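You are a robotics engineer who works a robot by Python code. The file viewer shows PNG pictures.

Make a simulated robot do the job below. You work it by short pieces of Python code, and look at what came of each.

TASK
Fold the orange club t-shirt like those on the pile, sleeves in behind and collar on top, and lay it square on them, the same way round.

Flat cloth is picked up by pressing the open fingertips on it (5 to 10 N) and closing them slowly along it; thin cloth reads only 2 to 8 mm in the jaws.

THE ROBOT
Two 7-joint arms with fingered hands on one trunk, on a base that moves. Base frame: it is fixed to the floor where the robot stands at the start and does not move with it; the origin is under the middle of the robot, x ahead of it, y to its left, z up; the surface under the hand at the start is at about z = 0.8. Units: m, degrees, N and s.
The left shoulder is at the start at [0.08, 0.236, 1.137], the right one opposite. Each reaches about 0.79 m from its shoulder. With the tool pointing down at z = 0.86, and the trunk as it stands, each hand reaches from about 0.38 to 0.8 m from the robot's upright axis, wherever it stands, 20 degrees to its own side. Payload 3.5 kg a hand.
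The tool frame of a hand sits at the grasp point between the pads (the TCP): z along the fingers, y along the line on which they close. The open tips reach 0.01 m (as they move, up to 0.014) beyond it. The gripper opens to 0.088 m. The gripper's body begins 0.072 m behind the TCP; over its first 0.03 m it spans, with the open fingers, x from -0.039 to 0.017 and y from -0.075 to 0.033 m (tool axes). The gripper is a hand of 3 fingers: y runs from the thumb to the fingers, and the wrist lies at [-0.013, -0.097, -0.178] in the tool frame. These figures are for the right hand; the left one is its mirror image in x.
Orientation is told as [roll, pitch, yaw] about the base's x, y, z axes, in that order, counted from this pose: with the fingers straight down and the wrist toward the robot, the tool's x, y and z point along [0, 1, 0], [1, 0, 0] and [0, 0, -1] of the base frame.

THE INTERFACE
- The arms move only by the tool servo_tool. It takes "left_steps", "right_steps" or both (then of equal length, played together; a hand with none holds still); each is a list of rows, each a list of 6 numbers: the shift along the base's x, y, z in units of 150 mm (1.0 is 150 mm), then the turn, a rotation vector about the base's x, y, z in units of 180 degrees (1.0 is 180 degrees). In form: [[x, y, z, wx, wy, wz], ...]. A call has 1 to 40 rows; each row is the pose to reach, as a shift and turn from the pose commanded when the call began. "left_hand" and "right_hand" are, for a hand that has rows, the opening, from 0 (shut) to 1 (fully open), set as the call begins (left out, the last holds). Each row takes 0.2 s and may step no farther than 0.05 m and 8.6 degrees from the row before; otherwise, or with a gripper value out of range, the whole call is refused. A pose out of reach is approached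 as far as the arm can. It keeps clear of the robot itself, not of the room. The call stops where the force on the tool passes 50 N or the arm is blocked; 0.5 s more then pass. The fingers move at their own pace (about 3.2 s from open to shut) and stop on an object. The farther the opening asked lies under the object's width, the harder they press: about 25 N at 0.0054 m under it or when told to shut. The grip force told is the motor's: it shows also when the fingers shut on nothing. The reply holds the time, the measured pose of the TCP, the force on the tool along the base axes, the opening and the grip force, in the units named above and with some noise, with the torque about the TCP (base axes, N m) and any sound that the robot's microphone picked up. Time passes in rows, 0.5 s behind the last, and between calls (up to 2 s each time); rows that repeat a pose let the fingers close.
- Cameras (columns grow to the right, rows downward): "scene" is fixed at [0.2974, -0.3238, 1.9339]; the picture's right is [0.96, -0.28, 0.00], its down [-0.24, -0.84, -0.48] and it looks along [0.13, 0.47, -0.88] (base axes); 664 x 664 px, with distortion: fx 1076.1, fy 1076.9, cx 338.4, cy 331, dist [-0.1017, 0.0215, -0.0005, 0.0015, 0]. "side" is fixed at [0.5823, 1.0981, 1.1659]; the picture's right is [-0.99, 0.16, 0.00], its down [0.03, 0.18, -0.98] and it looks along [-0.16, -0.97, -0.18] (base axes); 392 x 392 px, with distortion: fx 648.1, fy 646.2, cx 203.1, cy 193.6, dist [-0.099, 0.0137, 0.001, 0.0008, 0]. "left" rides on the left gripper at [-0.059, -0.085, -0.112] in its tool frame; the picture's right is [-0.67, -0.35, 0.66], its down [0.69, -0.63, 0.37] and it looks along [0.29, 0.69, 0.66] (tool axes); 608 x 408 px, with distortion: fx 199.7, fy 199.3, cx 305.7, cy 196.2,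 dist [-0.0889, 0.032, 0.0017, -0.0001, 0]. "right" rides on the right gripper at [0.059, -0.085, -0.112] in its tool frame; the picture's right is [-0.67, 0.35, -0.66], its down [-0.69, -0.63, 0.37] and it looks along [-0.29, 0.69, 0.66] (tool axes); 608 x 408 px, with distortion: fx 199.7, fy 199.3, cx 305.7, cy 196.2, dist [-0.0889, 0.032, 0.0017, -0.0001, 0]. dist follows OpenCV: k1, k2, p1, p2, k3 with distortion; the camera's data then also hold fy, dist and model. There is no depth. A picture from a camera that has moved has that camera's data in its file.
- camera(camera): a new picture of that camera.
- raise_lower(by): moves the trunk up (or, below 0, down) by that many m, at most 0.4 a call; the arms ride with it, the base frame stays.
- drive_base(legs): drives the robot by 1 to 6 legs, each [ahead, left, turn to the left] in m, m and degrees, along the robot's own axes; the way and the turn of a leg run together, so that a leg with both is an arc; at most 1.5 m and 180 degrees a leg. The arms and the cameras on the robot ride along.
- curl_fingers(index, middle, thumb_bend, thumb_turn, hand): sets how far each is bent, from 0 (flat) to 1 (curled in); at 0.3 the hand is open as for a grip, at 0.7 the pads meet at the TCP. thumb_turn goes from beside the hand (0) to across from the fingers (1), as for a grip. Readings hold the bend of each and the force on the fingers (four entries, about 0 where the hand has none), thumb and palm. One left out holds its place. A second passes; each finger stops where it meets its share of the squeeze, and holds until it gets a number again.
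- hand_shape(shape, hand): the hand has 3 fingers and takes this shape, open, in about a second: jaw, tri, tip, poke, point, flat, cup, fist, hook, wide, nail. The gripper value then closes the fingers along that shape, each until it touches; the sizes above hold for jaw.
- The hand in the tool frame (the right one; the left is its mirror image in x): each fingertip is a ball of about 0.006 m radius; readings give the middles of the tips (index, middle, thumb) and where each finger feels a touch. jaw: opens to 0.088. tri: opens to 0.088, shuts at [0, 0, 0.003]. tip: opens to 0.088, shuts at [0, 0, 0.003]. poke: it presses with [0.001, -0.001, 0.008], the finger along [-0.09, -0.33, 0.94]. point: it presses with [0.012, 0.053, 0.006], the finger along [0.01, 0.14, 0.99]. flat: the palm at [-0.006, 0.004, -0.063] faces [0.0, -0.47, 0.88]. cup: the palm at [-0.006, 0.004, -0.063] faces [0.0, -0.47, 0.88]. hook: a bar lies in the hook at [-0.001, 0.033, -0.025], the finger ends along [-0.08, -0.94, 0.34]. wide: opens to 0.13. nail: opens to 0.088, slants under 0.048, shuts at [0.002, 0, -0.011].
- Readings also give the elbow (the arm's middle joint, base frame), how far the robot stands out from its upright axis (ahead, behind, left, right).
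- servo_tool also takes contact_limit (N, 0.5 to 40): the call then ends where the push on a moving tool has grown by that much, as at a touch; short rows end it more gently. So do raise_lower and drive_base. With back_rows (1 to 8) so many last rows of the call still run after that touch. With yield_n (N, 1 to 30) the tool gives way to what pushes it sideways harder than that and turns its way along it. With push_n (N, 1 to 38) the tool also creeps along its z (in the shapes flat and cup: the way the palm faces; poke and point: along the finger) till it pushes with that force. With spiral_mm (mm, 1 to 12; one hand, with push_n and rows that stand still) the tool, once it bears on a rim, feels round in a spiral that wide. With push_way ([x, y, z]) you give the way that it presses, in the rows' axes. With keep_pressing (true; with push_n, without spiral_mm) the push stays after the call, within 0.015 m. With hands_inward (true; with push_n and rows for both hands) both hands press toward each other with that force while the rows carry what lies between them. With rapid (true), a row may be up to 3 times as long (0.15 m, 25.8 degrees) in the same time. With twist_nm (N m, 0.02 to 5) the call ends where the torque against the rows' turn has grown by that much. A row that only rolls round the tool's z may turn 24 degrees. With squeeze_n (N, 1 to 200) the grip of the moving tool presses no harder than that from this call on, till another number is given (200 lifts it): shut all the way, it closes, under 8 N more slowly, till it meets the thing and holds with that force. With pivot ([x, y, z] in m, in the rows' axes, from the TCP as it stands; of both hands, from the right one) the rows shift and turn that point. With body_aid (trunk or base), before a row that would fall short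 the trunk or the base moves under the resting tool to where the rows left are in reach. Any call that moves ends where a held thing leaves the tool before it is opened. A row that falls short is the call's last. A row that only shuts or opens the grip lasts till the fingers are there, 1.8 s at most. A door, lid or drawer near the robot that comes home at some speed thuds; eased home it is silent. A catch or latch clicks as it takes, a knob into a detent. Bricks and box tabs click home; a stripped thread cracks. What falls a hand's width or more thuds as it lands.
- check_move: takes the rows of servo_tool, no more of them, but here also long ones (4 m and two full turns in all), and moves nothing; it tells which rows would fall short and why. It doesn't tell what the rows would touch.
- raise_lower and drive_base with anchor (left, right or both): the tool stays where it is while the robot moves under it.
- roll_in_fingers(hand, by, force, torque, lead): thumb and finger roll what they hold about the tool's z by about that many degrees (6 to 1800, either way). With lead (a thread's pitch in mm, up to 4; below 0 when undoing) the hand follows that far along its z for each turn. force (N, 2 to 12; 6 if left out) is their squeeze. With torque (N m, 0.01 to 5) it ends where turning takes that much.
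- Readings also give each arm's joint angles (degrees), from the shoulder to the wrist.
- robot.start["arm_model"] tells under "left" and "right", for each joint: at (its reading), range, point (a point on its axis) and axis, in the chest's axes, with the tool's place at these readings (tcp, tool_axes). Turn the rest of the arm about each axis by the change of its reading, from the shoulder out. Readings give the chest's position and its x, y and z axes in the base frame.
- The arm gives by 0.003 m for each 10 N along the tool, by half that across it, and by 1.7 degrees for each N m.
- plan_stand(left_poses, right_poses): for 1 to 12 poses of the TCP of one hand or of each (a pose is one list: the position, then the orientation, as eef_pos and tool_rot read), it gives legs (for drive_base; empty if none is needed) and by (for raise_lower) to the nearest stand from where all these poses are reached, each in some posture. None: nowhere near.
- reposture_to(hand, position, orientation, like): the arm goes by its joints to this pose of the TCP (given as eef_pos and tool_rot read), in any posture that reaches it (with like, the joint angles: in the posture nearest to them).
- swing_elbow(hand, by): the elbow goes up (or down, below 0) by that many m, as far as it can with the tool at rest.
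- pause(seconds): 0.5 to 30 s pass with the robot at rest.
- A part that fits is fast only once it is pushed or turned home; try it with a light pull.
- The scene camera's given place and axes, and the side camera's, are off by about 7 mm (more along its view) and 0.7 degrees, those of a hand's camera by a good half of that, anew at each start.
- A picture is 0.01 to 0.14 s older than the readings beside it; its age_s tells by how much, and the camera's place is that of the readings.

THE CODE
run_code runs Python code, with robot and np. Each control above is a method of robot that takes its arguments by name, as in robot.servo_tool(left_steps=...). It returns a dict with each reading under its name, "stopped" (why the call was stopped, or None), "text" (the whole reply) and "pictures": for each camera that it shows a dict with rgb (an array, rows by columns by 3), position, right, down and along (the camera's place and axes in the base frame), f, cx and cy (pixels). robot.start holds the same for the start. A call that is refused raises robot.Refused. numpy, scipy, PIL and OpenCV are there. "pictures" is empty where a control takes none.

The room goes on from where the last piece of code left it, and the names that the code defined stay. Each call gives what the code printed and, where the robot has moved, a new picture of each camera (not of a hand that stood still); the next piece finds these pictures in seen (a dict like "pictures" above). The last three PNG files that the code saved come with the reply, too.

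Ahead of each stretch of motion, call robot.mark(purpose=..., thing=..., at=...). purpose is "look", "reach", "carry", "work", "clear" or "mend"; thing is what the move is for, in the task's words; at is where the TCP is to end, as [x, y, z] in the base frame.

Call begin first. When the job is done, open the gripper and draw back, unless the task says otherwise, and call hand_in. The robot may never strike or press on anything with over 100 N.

Request:
begin()

```text
The code runs in /workdir/runs/start0.
clock: 0.0
left_eef_pos: [0.4859, 0.2694, 1.1159]
left_tool_rot: [-0.1, 0.1, 0.1]
left_ft_force: [0.0, 0.0, 0.0]
left_wrist_torque: [0.0, 0.0, 0.0]
left_grip_width: 0.0876
left_gripper_force: 0.0
left_shape: jaw
left_bend: [0.3, 0.3, 0.3, 0.97]
left_finger forces: [0.0, 0.0, 0.1, 0.0, 0.0, 0.0]
left_fingertips: [[-0.0046, 0.0491, 0.002], [0.0083, 0.0504, 0.0031], [-0.0005, -0.0502, 0.0011]]
left_joint angles: [78.6, 84.3, -36.7, 119.1, 114.3, -107.5, 88.3]
left_elbow: [0.225, 0.495, 1.191]
right_eef_pos: [0.4431, -0.0922, 1.1231]
right_tool_rot: [0.0, 0.2, 0.0]
right_ft_force: [0.0, 0.0, 0.0]
right_wrist_torque: [0.0, 0.0, 0.0]
right_grip_width: 0.0876
right_gripper_force: 0.0
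right_shape: jaw
right_bend: [0.3, 0.3, 0.3, 0.97]
right_finger forces: [0.1, 0.0, 0.1, 0.0, 0.1, 0.0]
right_fingertips: [[0.0051, 0.0495, 0.0018], [-0.0089, 0.0497, 0.0035], [-0.0002, -0.0502, 0.001]]
right_joint angles: [117.7, 63.8, -72.0, 123.3, -130.7, 107.8, -127.8]
right_elbow: [0.301, -0.389, 1.283]
trunk travel left (down, up): [-0.208, 0.247]
robot x, y, heading: [-0.0014, 0.0003, -0.0]
stands out: [0.55, 0.23, 0.56, 0.45]
chest position: [0.0219, 0.0007, 1.1302]
chest axes: [[0.9865, -0.0001, -0.1636], [0.0, 1.0, -0.0006], [0.1636, 0.0006, 0.9865]]
at 0 s; pictures: scene, right, left, side
```

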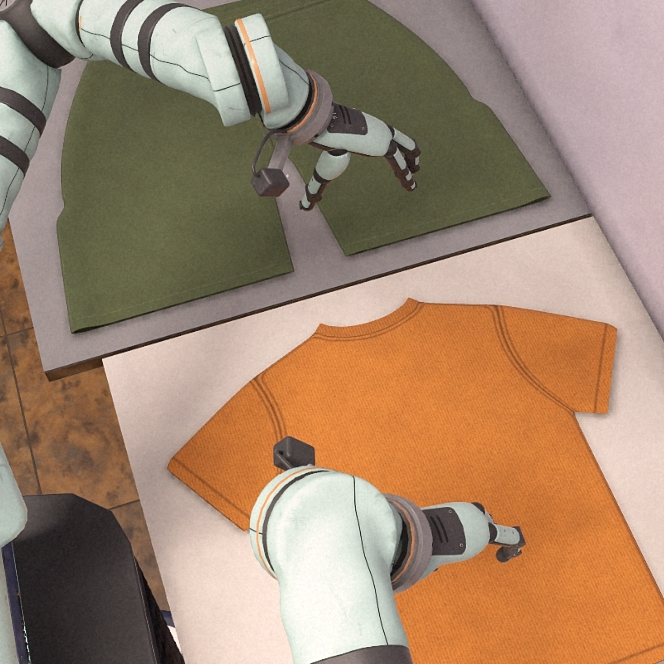

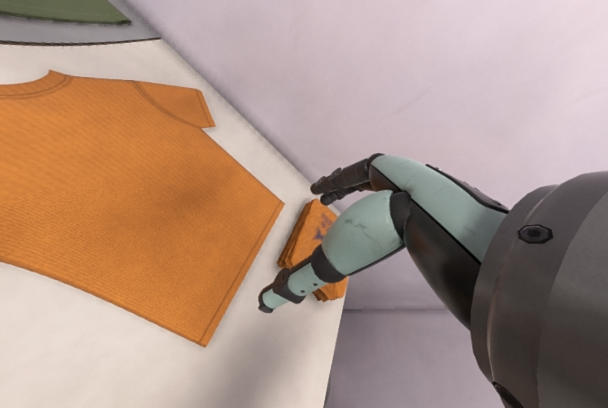

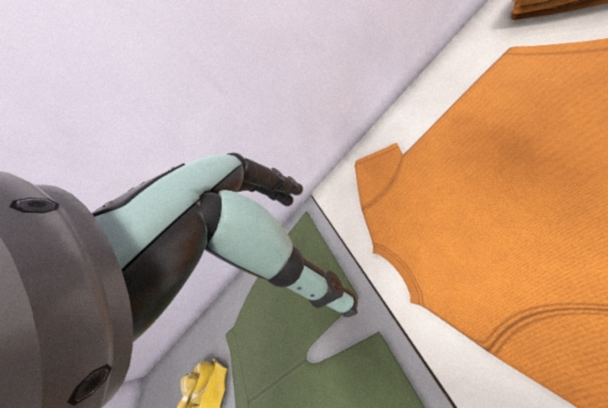

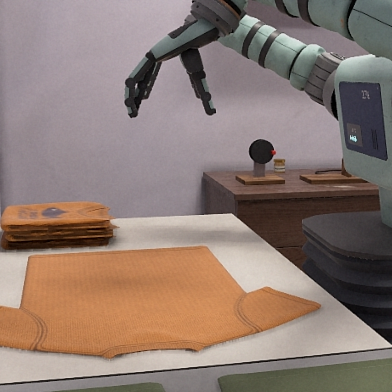

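```python
import cv2, numpy as np
from PIL import Image
print(robot.start.keys())
P0=robot.start['pictures']
for k,v in P0.items():
    print(k,{a:(b if a!='rgb' else b.shape) for a,b in v.items()})
def save(name,img,s=1):
    im=Image.fromarray(img)
    if s!=1: im=im.resize((int(im.width*s),int(im.height*s)),Image.LANCZOS)
    im.save(name)
save('side0.png',P0['side']['rgb'],3)
save('right0.png',P0['right']['rgb'],2)
save('left0.png',P0['left']['rgb'],2)
print(robot.start['arm_model'])
```

```text
dict_keys(['stopped', 'text', 'clock', 'left_eef_pos', 'left_tool_rot', 'left_ft_force', 'left_wrist_torque', 'left_grip_width', 'left_gripper_force', 'left_shape', 'left_bend', 'left_finger forces', 'left_fingertips', 'left_joint angles', 'left_elbow', 'right_eef_pos', 'right_tool_rot', 'right_ft_force', 'right_wrist_torque', 'right_grip_width', 'right_gripper_force', 'right_shape', 'right_bend', 'right_finger forces', 'right_fingertips', 'right_joint angles', 'right_elbow', 'trunk travel left (down, up)', 'robot x, y, heading', 'stands out', 'chest position', 'chest axes', 'pictures', 'arm_model'])
scene {'position': array([ 0.2974, -0.3238,  1.9339]), 'right': array([ 0.9613, -0.2753,  0.    ]), 'down': array([-0.2409, -0.8413, -0.484 ]), 'along': array([ 0.1333,  0.4653, -0.8751]), 'f': 1076.1, 'cx': 338.4, 'cy': 331.0, 'fy': 1076.9, 'dist': array([-0.1017,  0.0215, -0.0005,  0.0015,  0.    ]), 'model': 'radial', 'age_s': 0.088, 'rgb': (664, 664, 3)}
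right {'position': array([ 0.3574, -0.033 ,  1.2356]), 'right': array([ 0.3506, -0.6691,  0.6553]), 'down': array([-0.6303, -0.6861, -0.3633]), 'along': array([ 0.6927, -0.2857, -0.6623]), 'f': 199.7, 'cx': 305.7, 'cy': 196.2, 'fy': 199.3, 'dist': array([-0.0889,  0.032 ,  0.0017, -0.0001,  0.    ]), 'model': 'radial', 'age_s': 0.023, 'rgb': (408, 608, 3)}
left {'position': array([0.4014, 0.2107, 1.2278]), 'right': array([-0.3478, -0.6713, -0.6545]), 'down': array([-0.6309,  0.684 , -0.3663]), 'along': array([ 0.6935,  0.2857, -0.6614]), 'f': 199.7, 'cx': 305.7, 'cy': 196.2, 'fy': 199.3, 'dist': array([-0.0889,  0.032 ,  0.0017, -0.0001,  0.    ]), 'model': 'radial', 'age_s': 0.042, 'rgb': (408, 608, 3)}
side {'position': array([0.5823, 1.0981, 1.1659]), 'right': array([-0.9865,  0.1636,  0.    ]), 'down': array([ 0.0295,  0.178 , -0.9836]), 'along': array([-0.161 , -0.9703, -0.1804]), 'f': 648.1, 'cx': 203.1, 'cy': 193.6, 'fy': 646.2, 'dist': array([-0.099 ,  0.0137,  0.001 ,  0.0008,  0.    ]), 'model': 'radial', 'age_s': 0.107, 'rgb': (392, 392, 3)}
{'left': {'at': [78.6, 84.29, -36.73, 119.09, 114.31, -107.51, 88.33], 'range': [[-66.0, 170.0], [-23.0, 147.0], [-147.0, 147.0], [2.0, 144.0], [-164.0, 164.0], [-164.0, 164.0], [-172.0, 172.0]], 'point': [[0.0363, 0.1723, 0.0009], [0.0557, 0.2349, 0.0162], [0.0901, 0.3165, 0.0344], [0.1905, 0.4946, 0.0934], [0.2486, 0.4375, 0.144], [0.331, 0.2804, 0.2236], [0.3709, 0.2805, 0.1857]], 'axis': [[0.001, -0.9552, -0.2961], [0.1947, -0.2903, 0.9369], [-0.3806, -0.9027, -0.2006], [0.6081, -0.081, -0.7897], [-0.4237, 0.8082, -0.4091], [-0.9585, -0.0273, -0.284], [-0.7257, -0.0016, 0.6881]], 'slides': [False, False, False, False, False, False, False], 'tcp': [0.456, 0.268, 0.0642], 'tool_axes': [[-0.0022, 1.0, 0.0], [0.9862, 0.0022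, 0.1655], [0.1655, 0.0004, -0.9862]]}, 'right': {'at': [117.73, 63.76, -71.96, 123.34, -130.69, 107.78, -127.84], 'range': [[-66.0, 170.0], [-23.0, 147.0], [-147.0, 147.0], [2.0, 144.0], [-164.0, 164.0], [-164.0, 164.0], [-172.0, 172.0]], 'point': [[0.0363, -0.1737, 0.0007], [0.0538, -0.2325, 0.0286], [0.1087, -0.2867, 0.0757], [0.25, -0.39, 0.1966], [0.2772, -0.3004, 0.2178], [0.288, -0.1064, 0.2234], [0.3278, -0.1064, 0.1854]], 'axis': [[-0.0008, -0.9555, 0.2949], [0.468, -0.261, -0.8443], [0.6069, -0.5996, 0.5217], [-0.6439, 0.0139, 0.765], [0.0556, 0.998, 0.0287], [-0.1096, 0.5314, -0.84], [0.7242, 0.0007, -0.6895]], 'slides': [False, False, False, False, False, False, False], 'tcp': [0.4126, -0.0936, 0.0638], 'tool_axes': [[-0.0005, 1.0, 0.0004], [0.9866, 0.0005, 0.1634], [0.1634, 0.0005, -0.9866]]}}
at 0 s; pictures: side0.png, right0.png, left0.png
```

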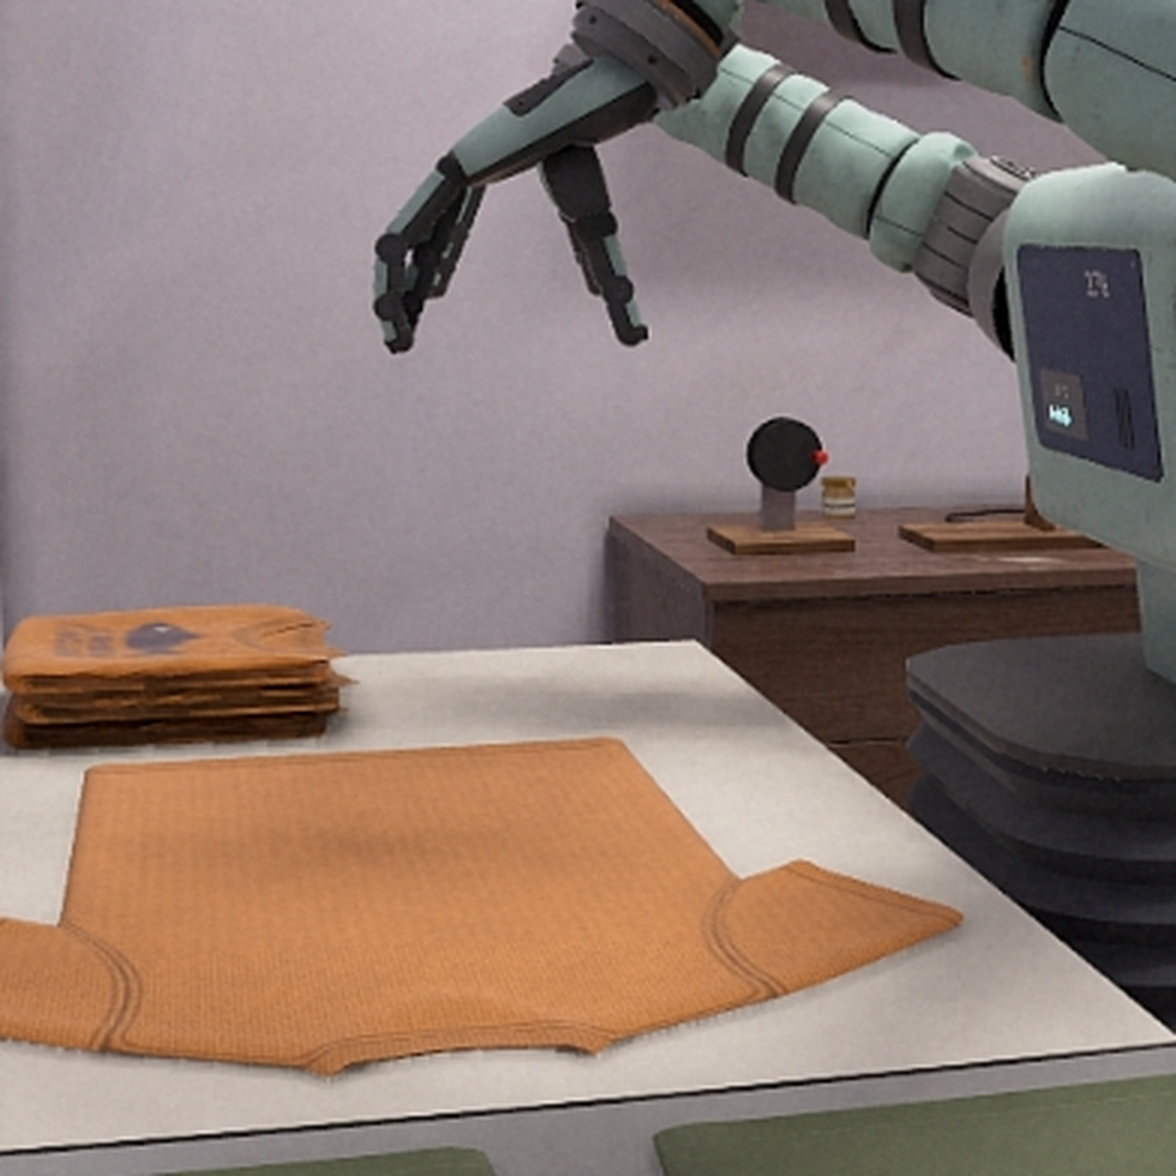

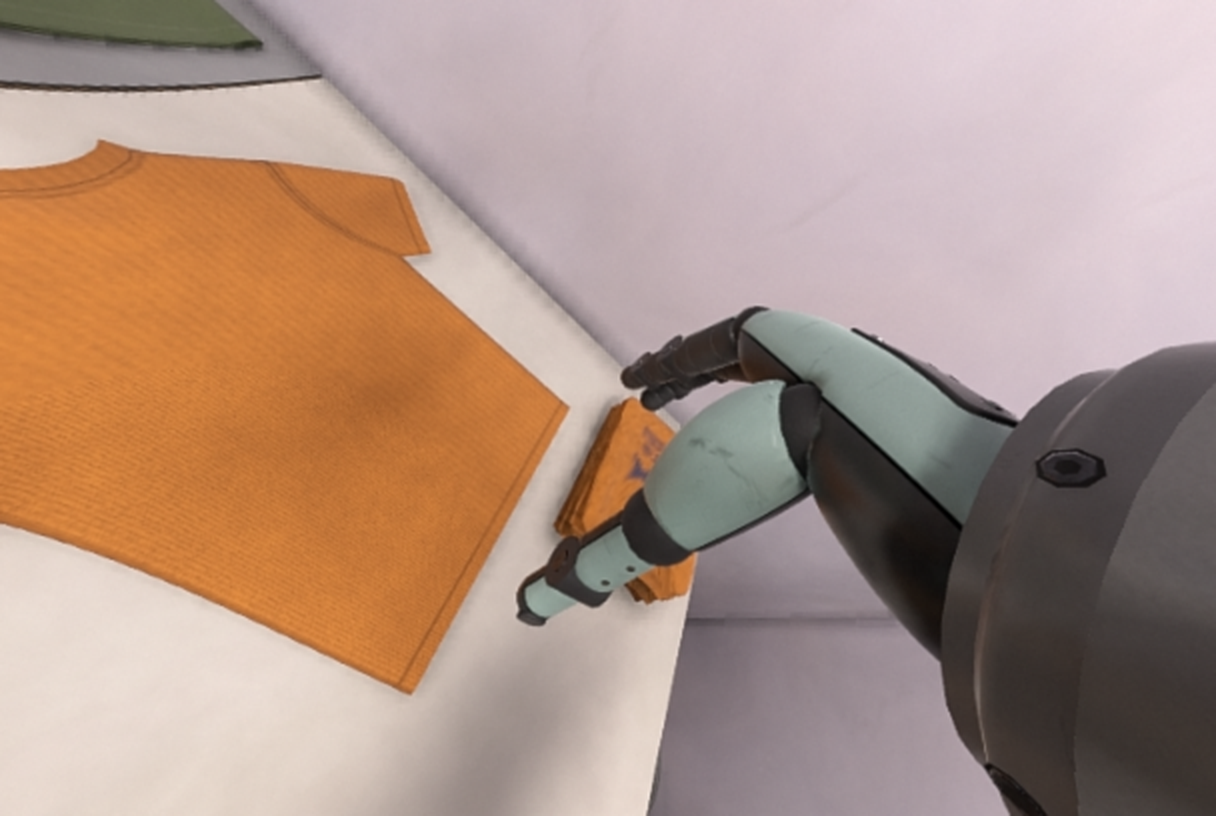

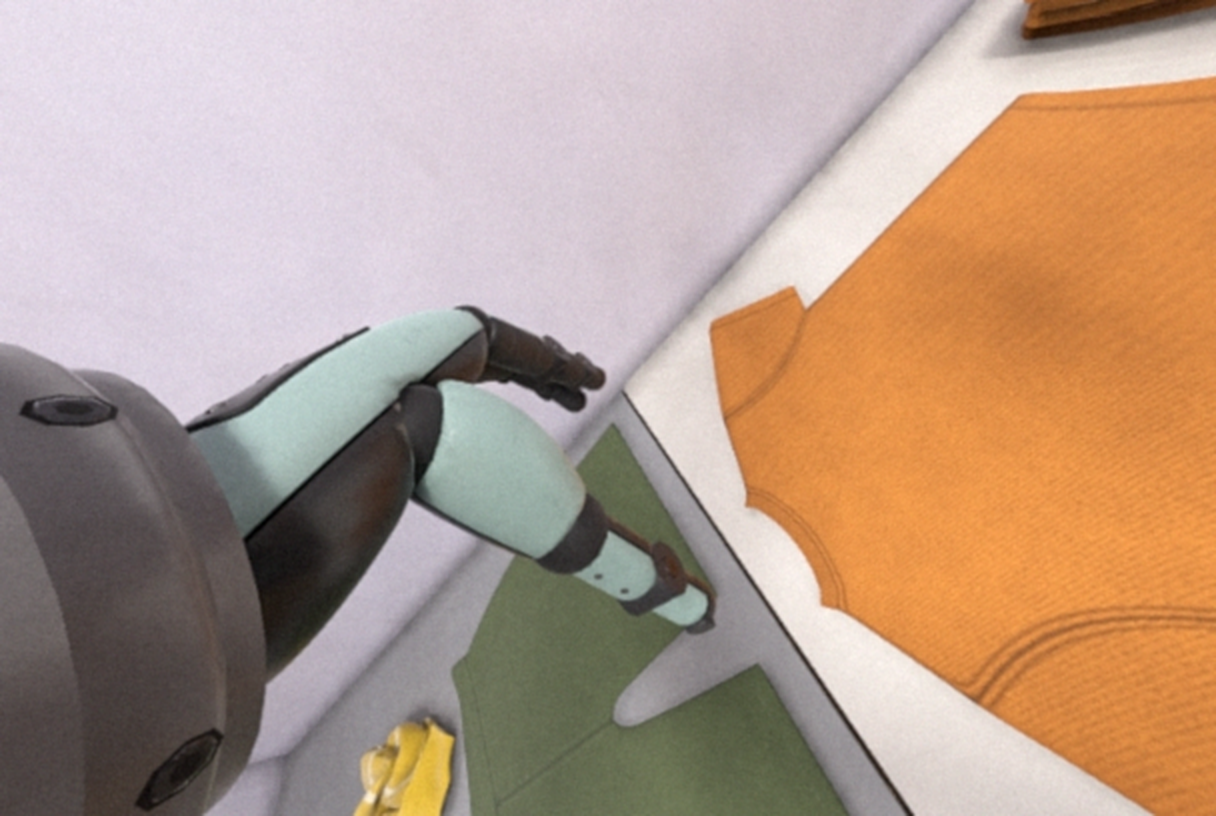

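```python
def Kd(c):
    K=np.array([[c['f'],0,c['cx']],[0,c.get('fy',c['f']),c['cy']],[0,0,1.]])
    return K,np.array(c['dist'],float)
def ray(c,uv):
    K,d=Kd(c)
    p=cv2.undistortPointsIter(np.array(uv,float).reshape(-1,1,2),K,d,None,None,(cv2.TERM_CRITERIA_COUNT|cv2.TERM_CRITERIA_EPS,100,1e-10)).reshape(-1,2)
    R=np.array([c['right'],c['down'],c['along']])
    r=np.c_[p,np.ones(len(p))]@R
    return r/np.linalg.norm(r,axis=1,keepdims=True)
def onz(c,uv,z=0.8):
    r=ray(c,uv); o=np.array(c['position'])
    t=(z-o[2])/r[:,2]
    return o+r*t[:,None]
def proj(c,X):
    X=np.array(X,float).reshape(-1,3)
    R=np.array([c['right'],c['down'],c['along']])
    q=(X-np.array(c['position']))@R.T
    K,d=Kd(c)
    x=q[:,0]/q[:,2];y=q[:,1]/q[:,2];r2=x*x+y*y
    rad=1+d[0]*r2+d[1]*r2**2+d[4]*r2**3
    xd=x*rad+2*d[2]*x*y+d[3]*(r2+2*x*x); yd=y*rad+d[2]*(r2+2*y*y)+2*d[3]*x*y
    uv=np.c_[K[0,0]*xd+K[0,2],K[1,1]*yd+K[1,2]]
    uv[q[:,2]<=0.01]=-1e4
    return uv
def tri(obs):
    A=np.zeros((3,3));b=np.zeros(3);L=[]
    for c,uv in obs:
        r=ray(c,[uv])[0];o=np.array(c['position']);M=np.eye(3)-np.outer(r,r);A+=M;b+=M@o;L.append((M,o))
    X=np.linalg.solve(A,b)
    return X,[round(float(np.linalg.norm(M@(X-o))),4) for M,o in L]
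def ortho(c,z=0.8,xr=(0.1,1.1),yr=(-0.9,0.45),res=0.001,grid=True):
    # image: up = +x, left = +y
    xs=np.arange(xr[1],xr[0],-res); ys=np.arange(yr[1],yr[0],-res)
    X,Y=np.meshgrid(xs,ys,indexing='ij')
    uv=proj(c,np.c_[X.ravel(),Y.ravel(),np.full(X.size,z)]).astype(np.float32)
    im=cv2.remap(c['rgb'],uv[:,0].reshape(X.shape),uv[:,1].reshape(X.shape),cv2.INTER_CUBIC)
    im=np.ascontiguousarray(im)
    if grid:
        ov=im.copy()
        for x in np.arange(np.ceil(xr[0]*20)/20,xr[1],0.05):
            r=int(round((xr[1]-x)/res)); cv2.line(ov,(0,r),(im.shape[1],r),(0,255,255),1)
        for y in np.arange(np.ceil(yr[0]*20)/20,yr[1],0.05):
            r=int(round((yr[1]-y)/res)); cv2.line(ov,(r,0),(r,im.shape[0]),(0,255,255),1)
        im=cv2.addWeighted(im,0.75,ov,0.25,0)
        for x in np.arange(np.ceil(xr[0]*10)/10,xr[1],0.1):
            r=int(round((xr[1]-x)/res)); cv2.putText(im,'%.1f'%x,(2,r-2),0,0.45,(0,0,255),1)
        for y in np.arange(np.ceil(yr[0]*10)/10,yr[1],0.1):
            r=int(round((yr[1]-y)/res)); cv2.putText(im,'%.1f'%y,(r+2,14),0,0.45,(0,0,255),1)
    return im
np.set_printoptions(precision=4,suppress=True,linewidth=150)
S,R_,L_,D=P0['scene'],P0['right'],P0['left'],P0['side']
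print('collar far',tri([(S,(409,298)),(R_,(50,70)),(L_,(374,252.5)),(D,(109,358))]))
print('collar near',tri([(S,(320,323)),(L_,(411,302)),(D,(199,351))]))
print('far sleeve top',tri([(S,(617,325)),(R_,(201,89.5)),(L_,(355,163))]))
print('far sleeve bot',tri([(S,(607,414)),(R_,(215.5,126)),(L_,(397,143))]))
print('far pit',tri([(S,(574,411)),(R_,(202,128)),(L_,(403,154)),(D,(20,308))]))
print('hem far',tri([(R_,(284.5,203)),(L_,(510,47.5)),(D,(29,256))]))
print('hem near',tri([(R_,(205.5,347)),(D,(206,246))]))
print('near sleeve top',tri([(S,(166,466)),(D,(321,306))]))
save('o_scene.png',ortho(S));save('o_right.png',ortho(R_));save('o_side.png',ortho(D))
```

```text
collar far (array([0.5694, 0.3109, 0.8052]), [0.0127, 0.0073, 0.0057, 0.0057])
collar near (array([0.4542, 0.304 , 0.8026]), [0.0087, 0.0088, 0.003])
far sleeve top (array([0.8038, 0.2075, 0.7985]), [0.0122, 0.0089, 0.0052])
far sleeve bot (array([0.7468, 0.1008, 0.7989]), [0.0132, 0.0098, 0.0036])
far pit (array([0.7069, 0.1128, 0.806 ]), [0.0129, 0.0075, 0.0057, 0.0037])
hem far (array([ 0.7182, -0.1691,  0.8131]), [0.0011, 0.0027, 0.0034])
hem near (array([ 0.3609, -0.1882,  0.8153]), [0.0018, 0.0018])
near sleeve top (array([0.2356, 0.1633, 0.8036]), [0.0009, 0.0009])
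at 0 s; pictures: o_scene.png, o_right.png, o_side.png
```

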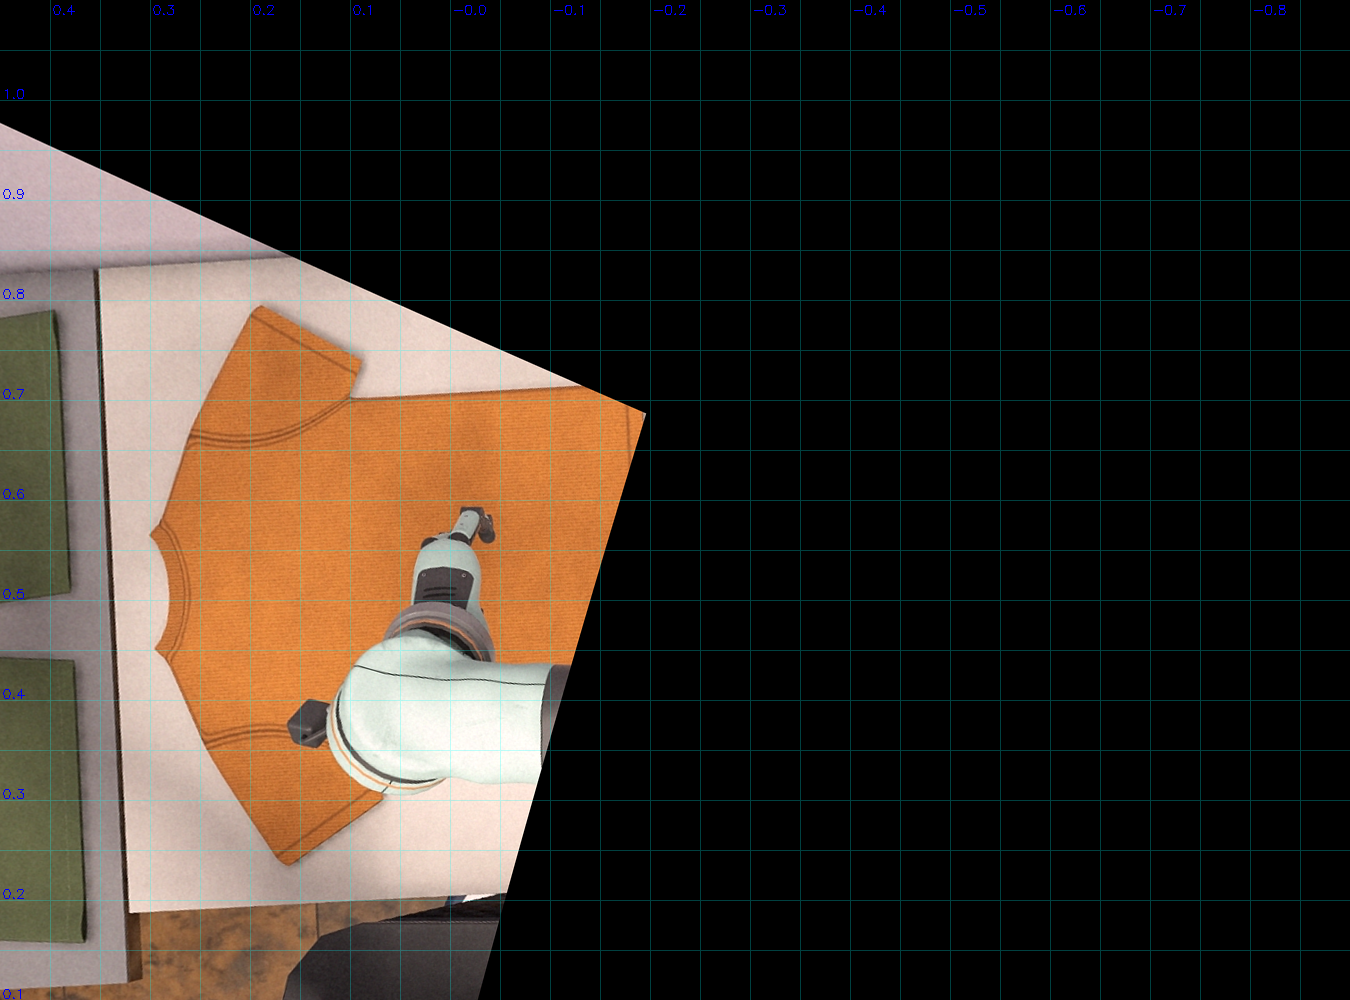

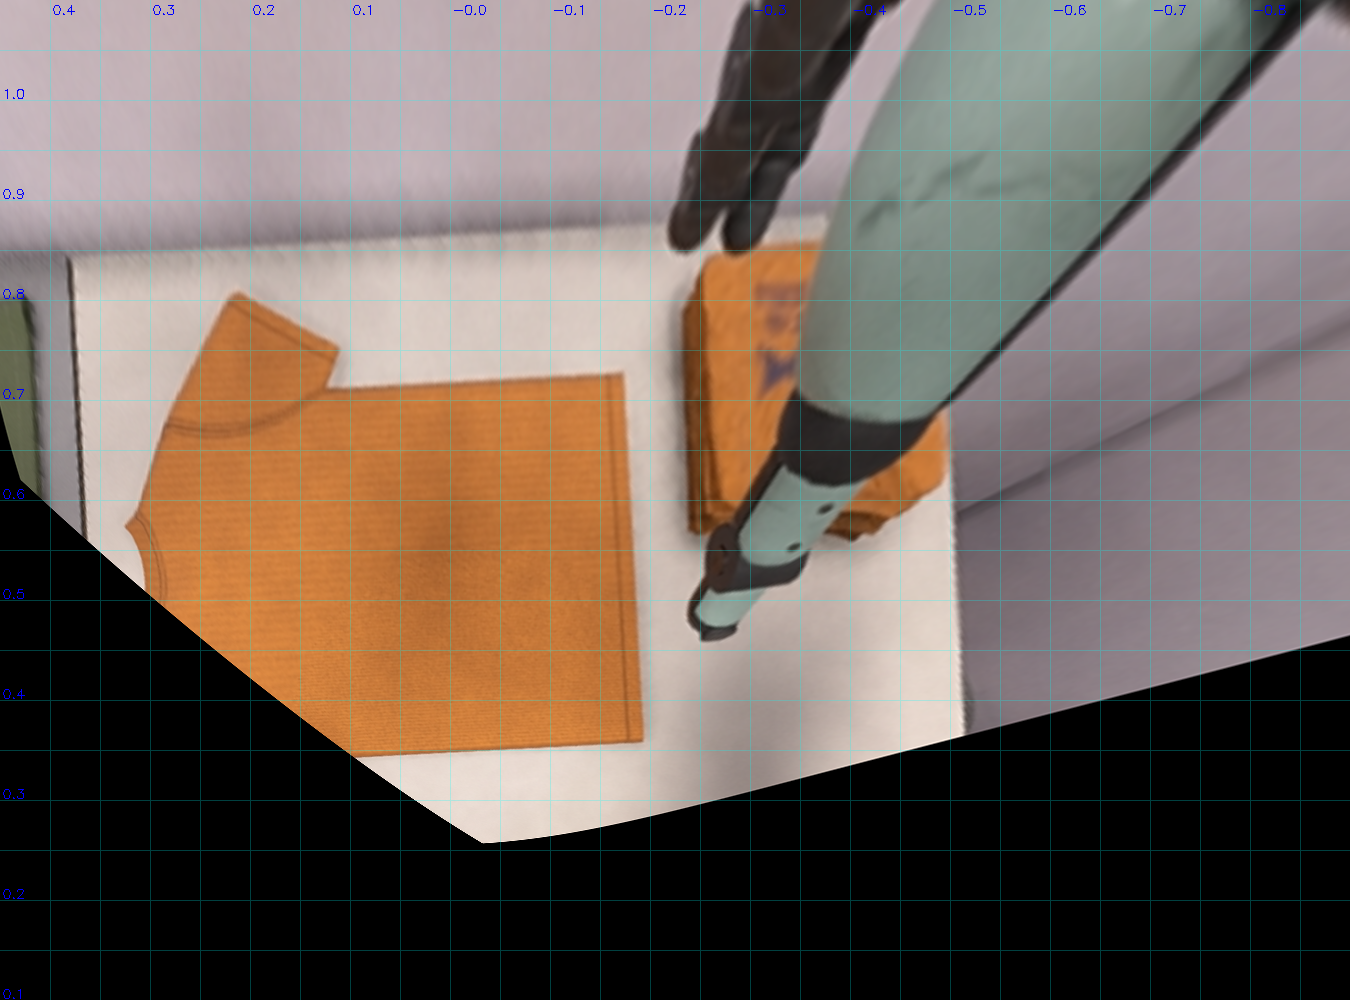

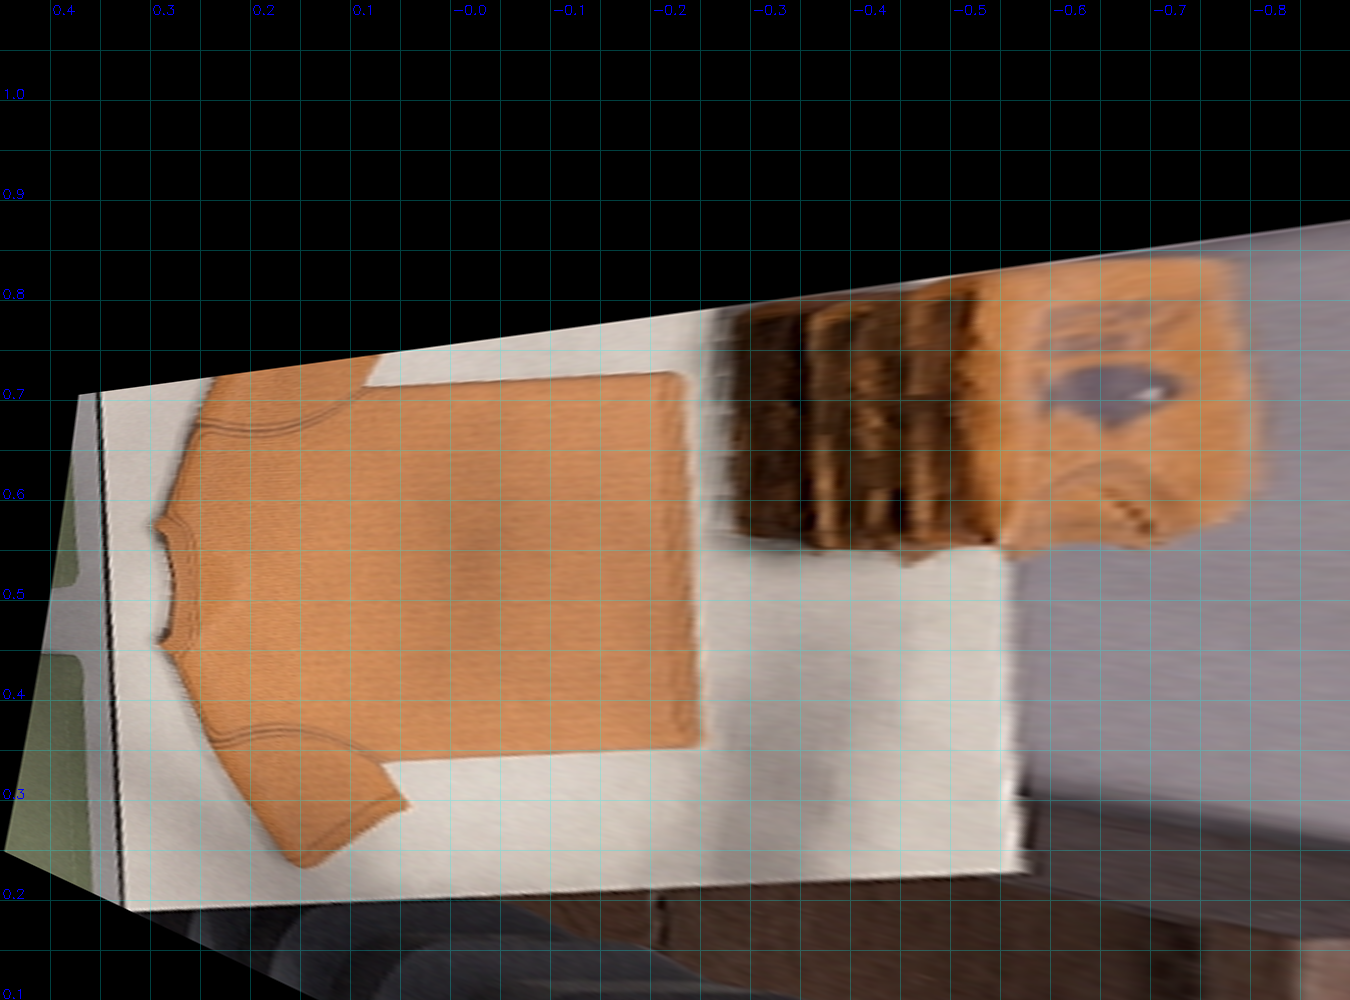

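```python
import time
def cam(name,n=1):
    acc=None
    for i in range(n):
        r=robot.camera(camera=name); c=r['pictures'][name]
        acc=c['rgb'].astype(float) if acc is None else acc+c['rgb']
    c=dict(c); c['rgb']=np.clip(acc/n+0.5,0,255).astype(np.uint8); return c
t=time.time()
A0={k:cam(k,4) for k in ['scene','side','left','right']}
print(time.time()-t)
def crop(c,box,s,name=None,pts=None,tick=10):
    x0,y0,x1,y1=box
    img=c['rgb'] if isinstance(c,dict) else c
    im=cv2.resize(img[y0:y1,x0:x1],None,fx=s,fy=s,interpolation=cv2.INTER_CUBIC)
    for x in range((x0//tick+1)*tick,x1,tick):
        X=int((x-x0+0.5)*s); cv2.line(im,(X,0),(X,8),(0,255,255),1)
        if (x//tick)%2==0: cv2.putText(im,str(x),(X-12,22),0,0.4,(0,0,255),1)
    for y in range((y0//tick+1)*tick,y1,tick):
        Y=int((y-y0+0.5)*s); cv2.line(im,(0,Y),(8,Y),(0,255,255),1)
        if (y//tick)%2==0: cv2.putText(im,str(y),(10,Y+4),0,0.4,(0,0,255),1)
    if pts is not None:
        for u,v in pts: cv2.circle(im,(int((u-x0+0.5)*s),int((v-y0+0.5)*s)),3,(0,255,0),1)
    if name: save(name,im)
    return im
crop(A0['side'],(0,185,140,270),9,'a.png')
crop(A0['right'],(255,170,375,320),8,'b.png')
crop(A0['left'],(470,0,608,60),9,'c.png');
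```

```text
6.027327299118042
at 0 s; pictures: a.png, b.png, c.png
```

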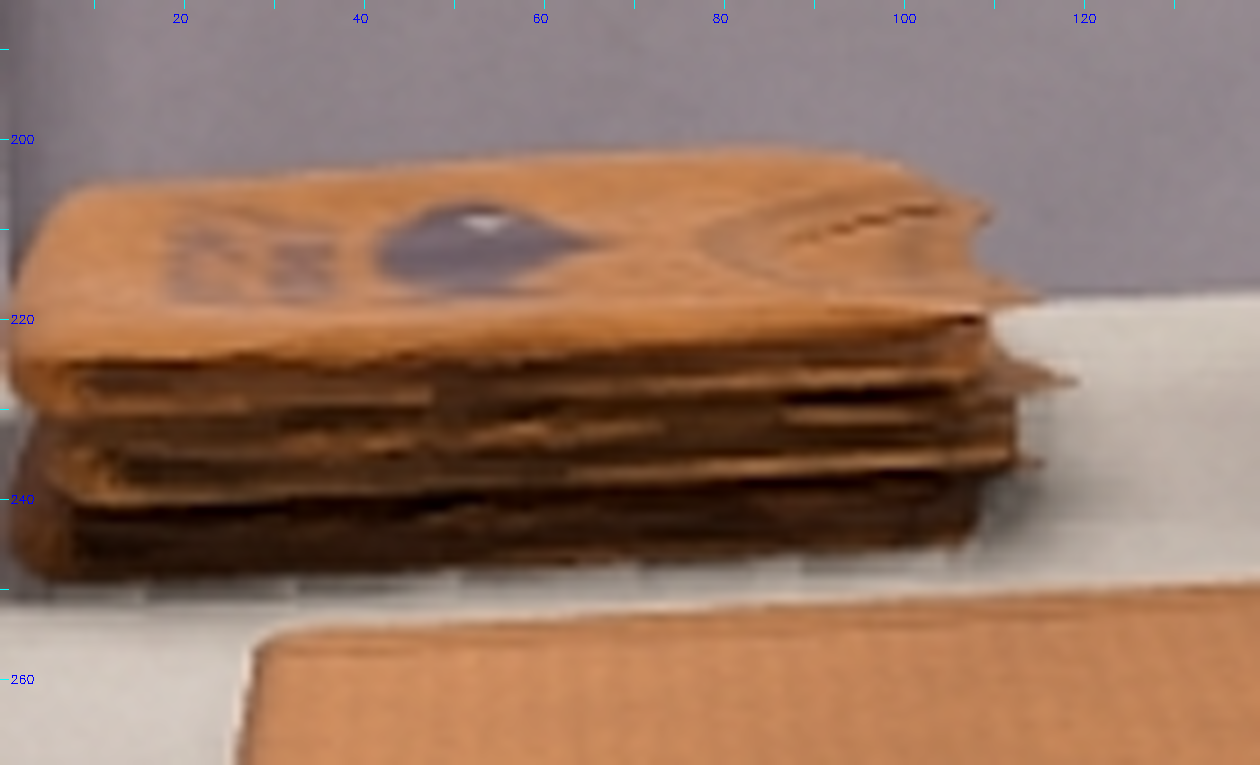

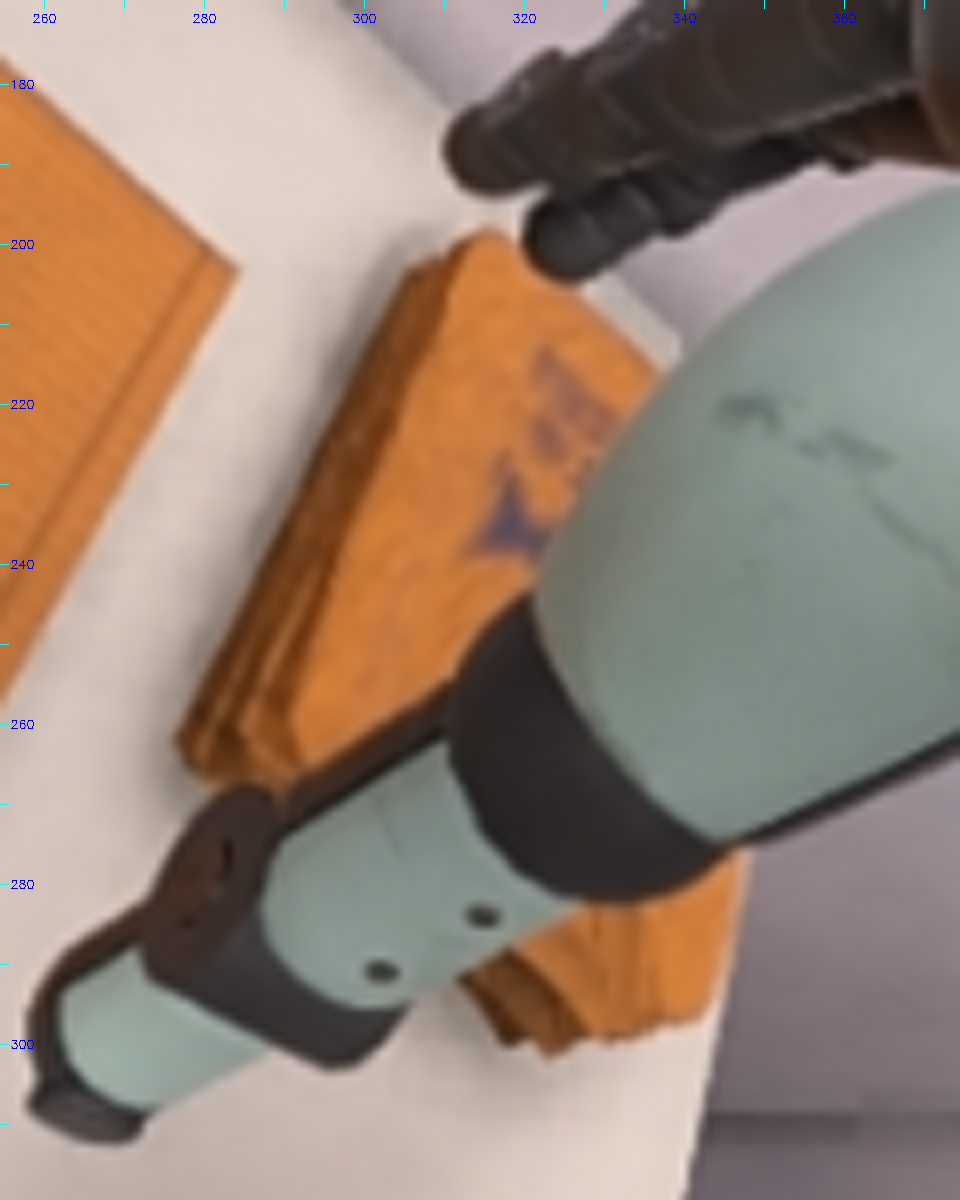

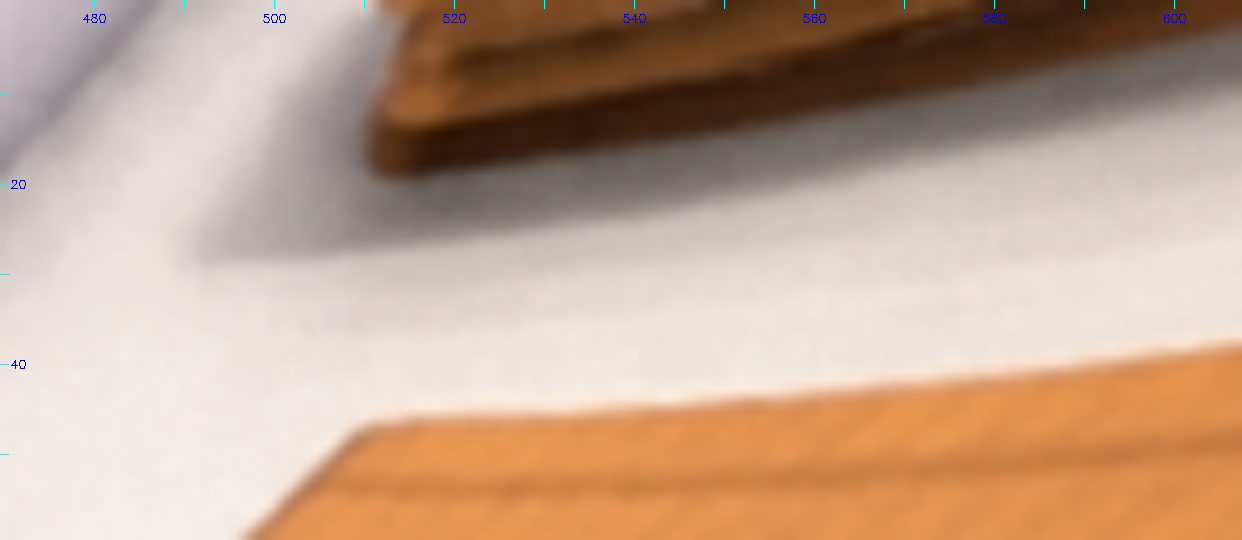

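```python
def montage(c,pts,r=14,s=8,name='m.png',cols=5,extra=None):
    tiles=[]
    img=cv2.copyMakeBorder(c['rgb'],r+2,r+2,r+2,r+2,cv2.BORDER_CONSTANT)
    for k,(u,v) in pts.items():
        ui,vi=int(round(u)),int(round(v))
        t=cv2.resize(img[vi+2:vi+2*r+3,ui+2:ui+2*r+3],None,fx=s,fy=s,interpolation=cv2.INTER_CUBIC)
        cx=int((u-ui+r+0.5)*s);cy=int((v-vi+r+0.5)*s)
        cv2.drawMarker(t,(cx,cy),(0,255,0),cv2.MARKER_CROSS,10,1)
        cv2.putText(t,'%s %.1f,%.1f'%(k,u,v),(2,12),0,0.42,(0,0,255),1)
        tiles.append(t)
    while len(tiles)%cols: tiles.append(np.zeros_like(tiles[0]))
    save(name,np.vstack([np.hstack(tiles[i:i+cols]) for i in range(0,len(tiles),cols)]))
from scipy.spatial.transform import Rotation as Rot
R0=np.array([[0,1,0],[1,0,0],[0,0,-1.]]).T
def Rtool(rpy): return Rot.from_euler('xyz',rpy,degrees=True).as_matrix()@R0
def tips(r,h): return np.array(r[h+'_eef_pos'])+np.array(r[h+'_fingertips'])@Rtool(r[h+'_tool_rot']).T
st=robot.start
TL,TR=tips(st,'left'),tips(st,'right')
obs={'scene':dict(cf=(409,298),cn=(320,323),fst=(617,325),fsb=(607,414),fp=(574,411),nst=(166,466),fsh=(495,306),nsh=(253,378),tl=(103,359),tf=(592,216),g1=(550,197),g2=(347,255),g3=(294,271),g4=(71,333)),
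'right':dict(cf=(50,70),fst=(201,89.5),fsb=(215.5,126),fp=(202,128),hf=(284.5,203),hn=(205.5,347),fsh=(134,81),tf=(161,38),g1=(131,23)),
'left':dict(cf=(374,252.5),cn=(411,302),fst=(355,163),fsb=(397,143),fp=(403,154),hf=(510,47),fsh=(362,208),nsh=(491,351),tf=(311,196),g1=(306,211),g3=(379,332)),
'side':dict(cf=(109,358),cn=(199,351),fp=(20,308),hf=(29,256),hn=(206,246),nst=(321,306),nsb=(266,287),np=(246,293),fsh=(36,349),nsh=(257,331),tr=(232,213))}
for k in ['scene','side']:
    e=dict(obs[k])
    for i,p in enumerate(proj(A0[k],np.r_[TL,TR])): 
        if 0<p[0]<A0[k]['rgb'].shape[1] and 0<p[1]<A0[k]['rgb'].shape[0]: e['T%d'%i]=tuple(p)
    montage(A0[k],e,name='m_%s.png'%k)
e={'r_'+k:v for k,v in obs['right'].items()}
for i,p in enumerate(proj(A0['right'],TR)): e['T%d'%i]=tuple(p)
montage(A0['right'],e,name='m_r.png')
```

```text
at 0 s; pictures: m_scene.png, m_side.png, m_r.png
```

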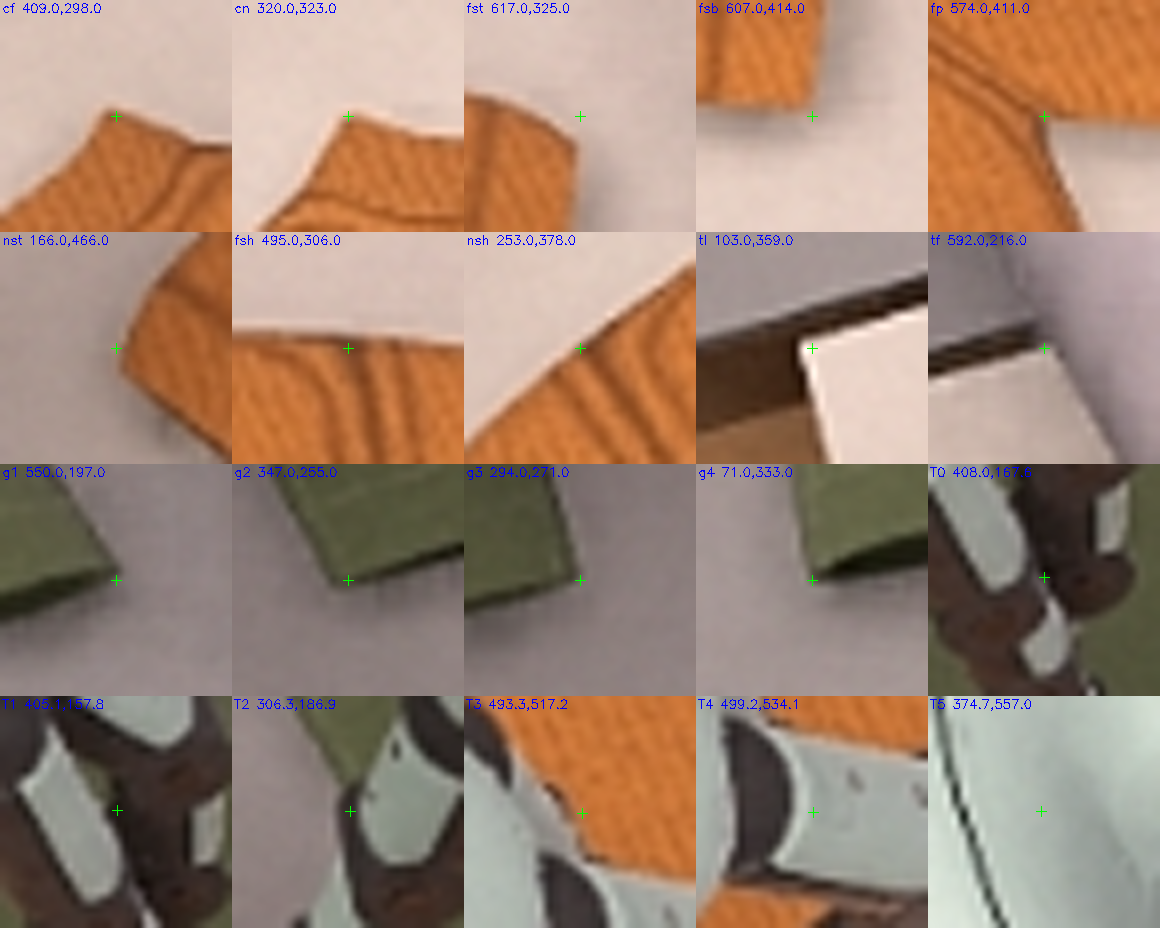

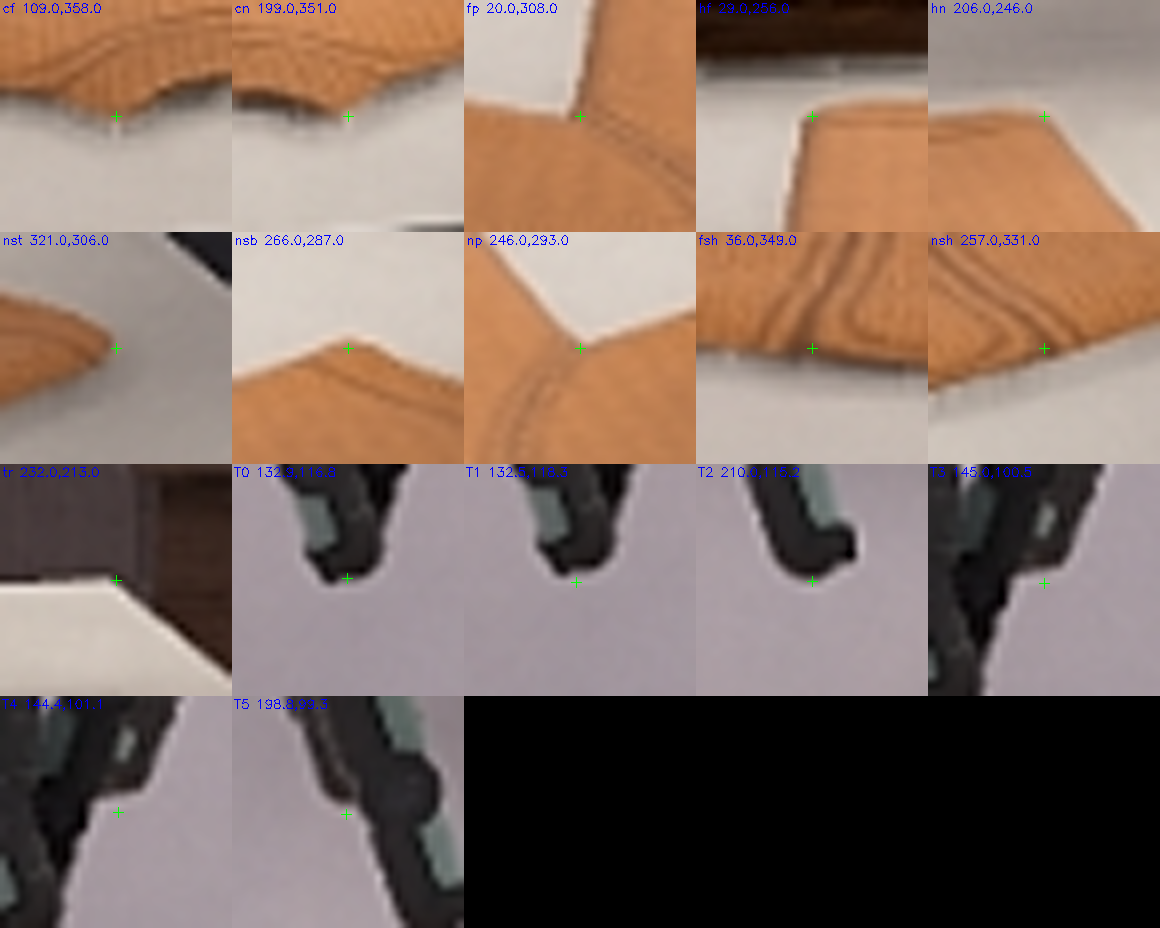

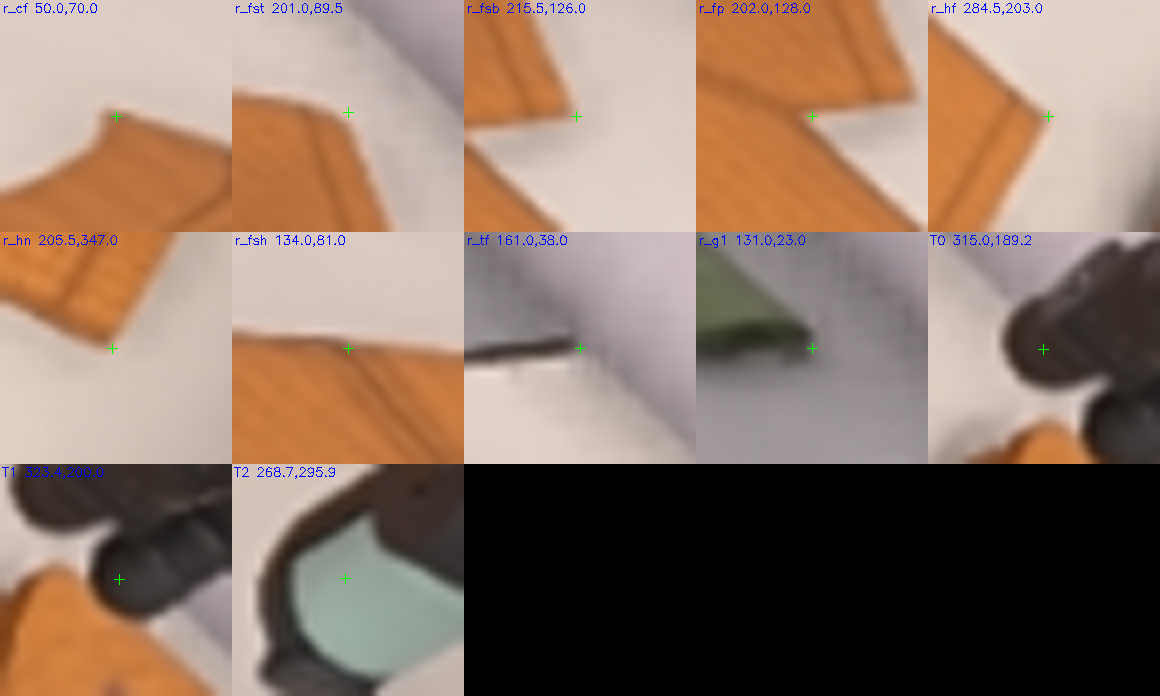

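```python
e={'l_'+k:v for k,v in obs['left'].items()}
for i,p in enumerate(proj(A0['left'],TL)): e['T%d'%i]=tuple(p)
montage(A0['left'],e,name='m_l.png')
save('sc.png',A0['scene']['rgb'],2)
```

```text
at 0 s; pictures: m_l.png, sc.png
```

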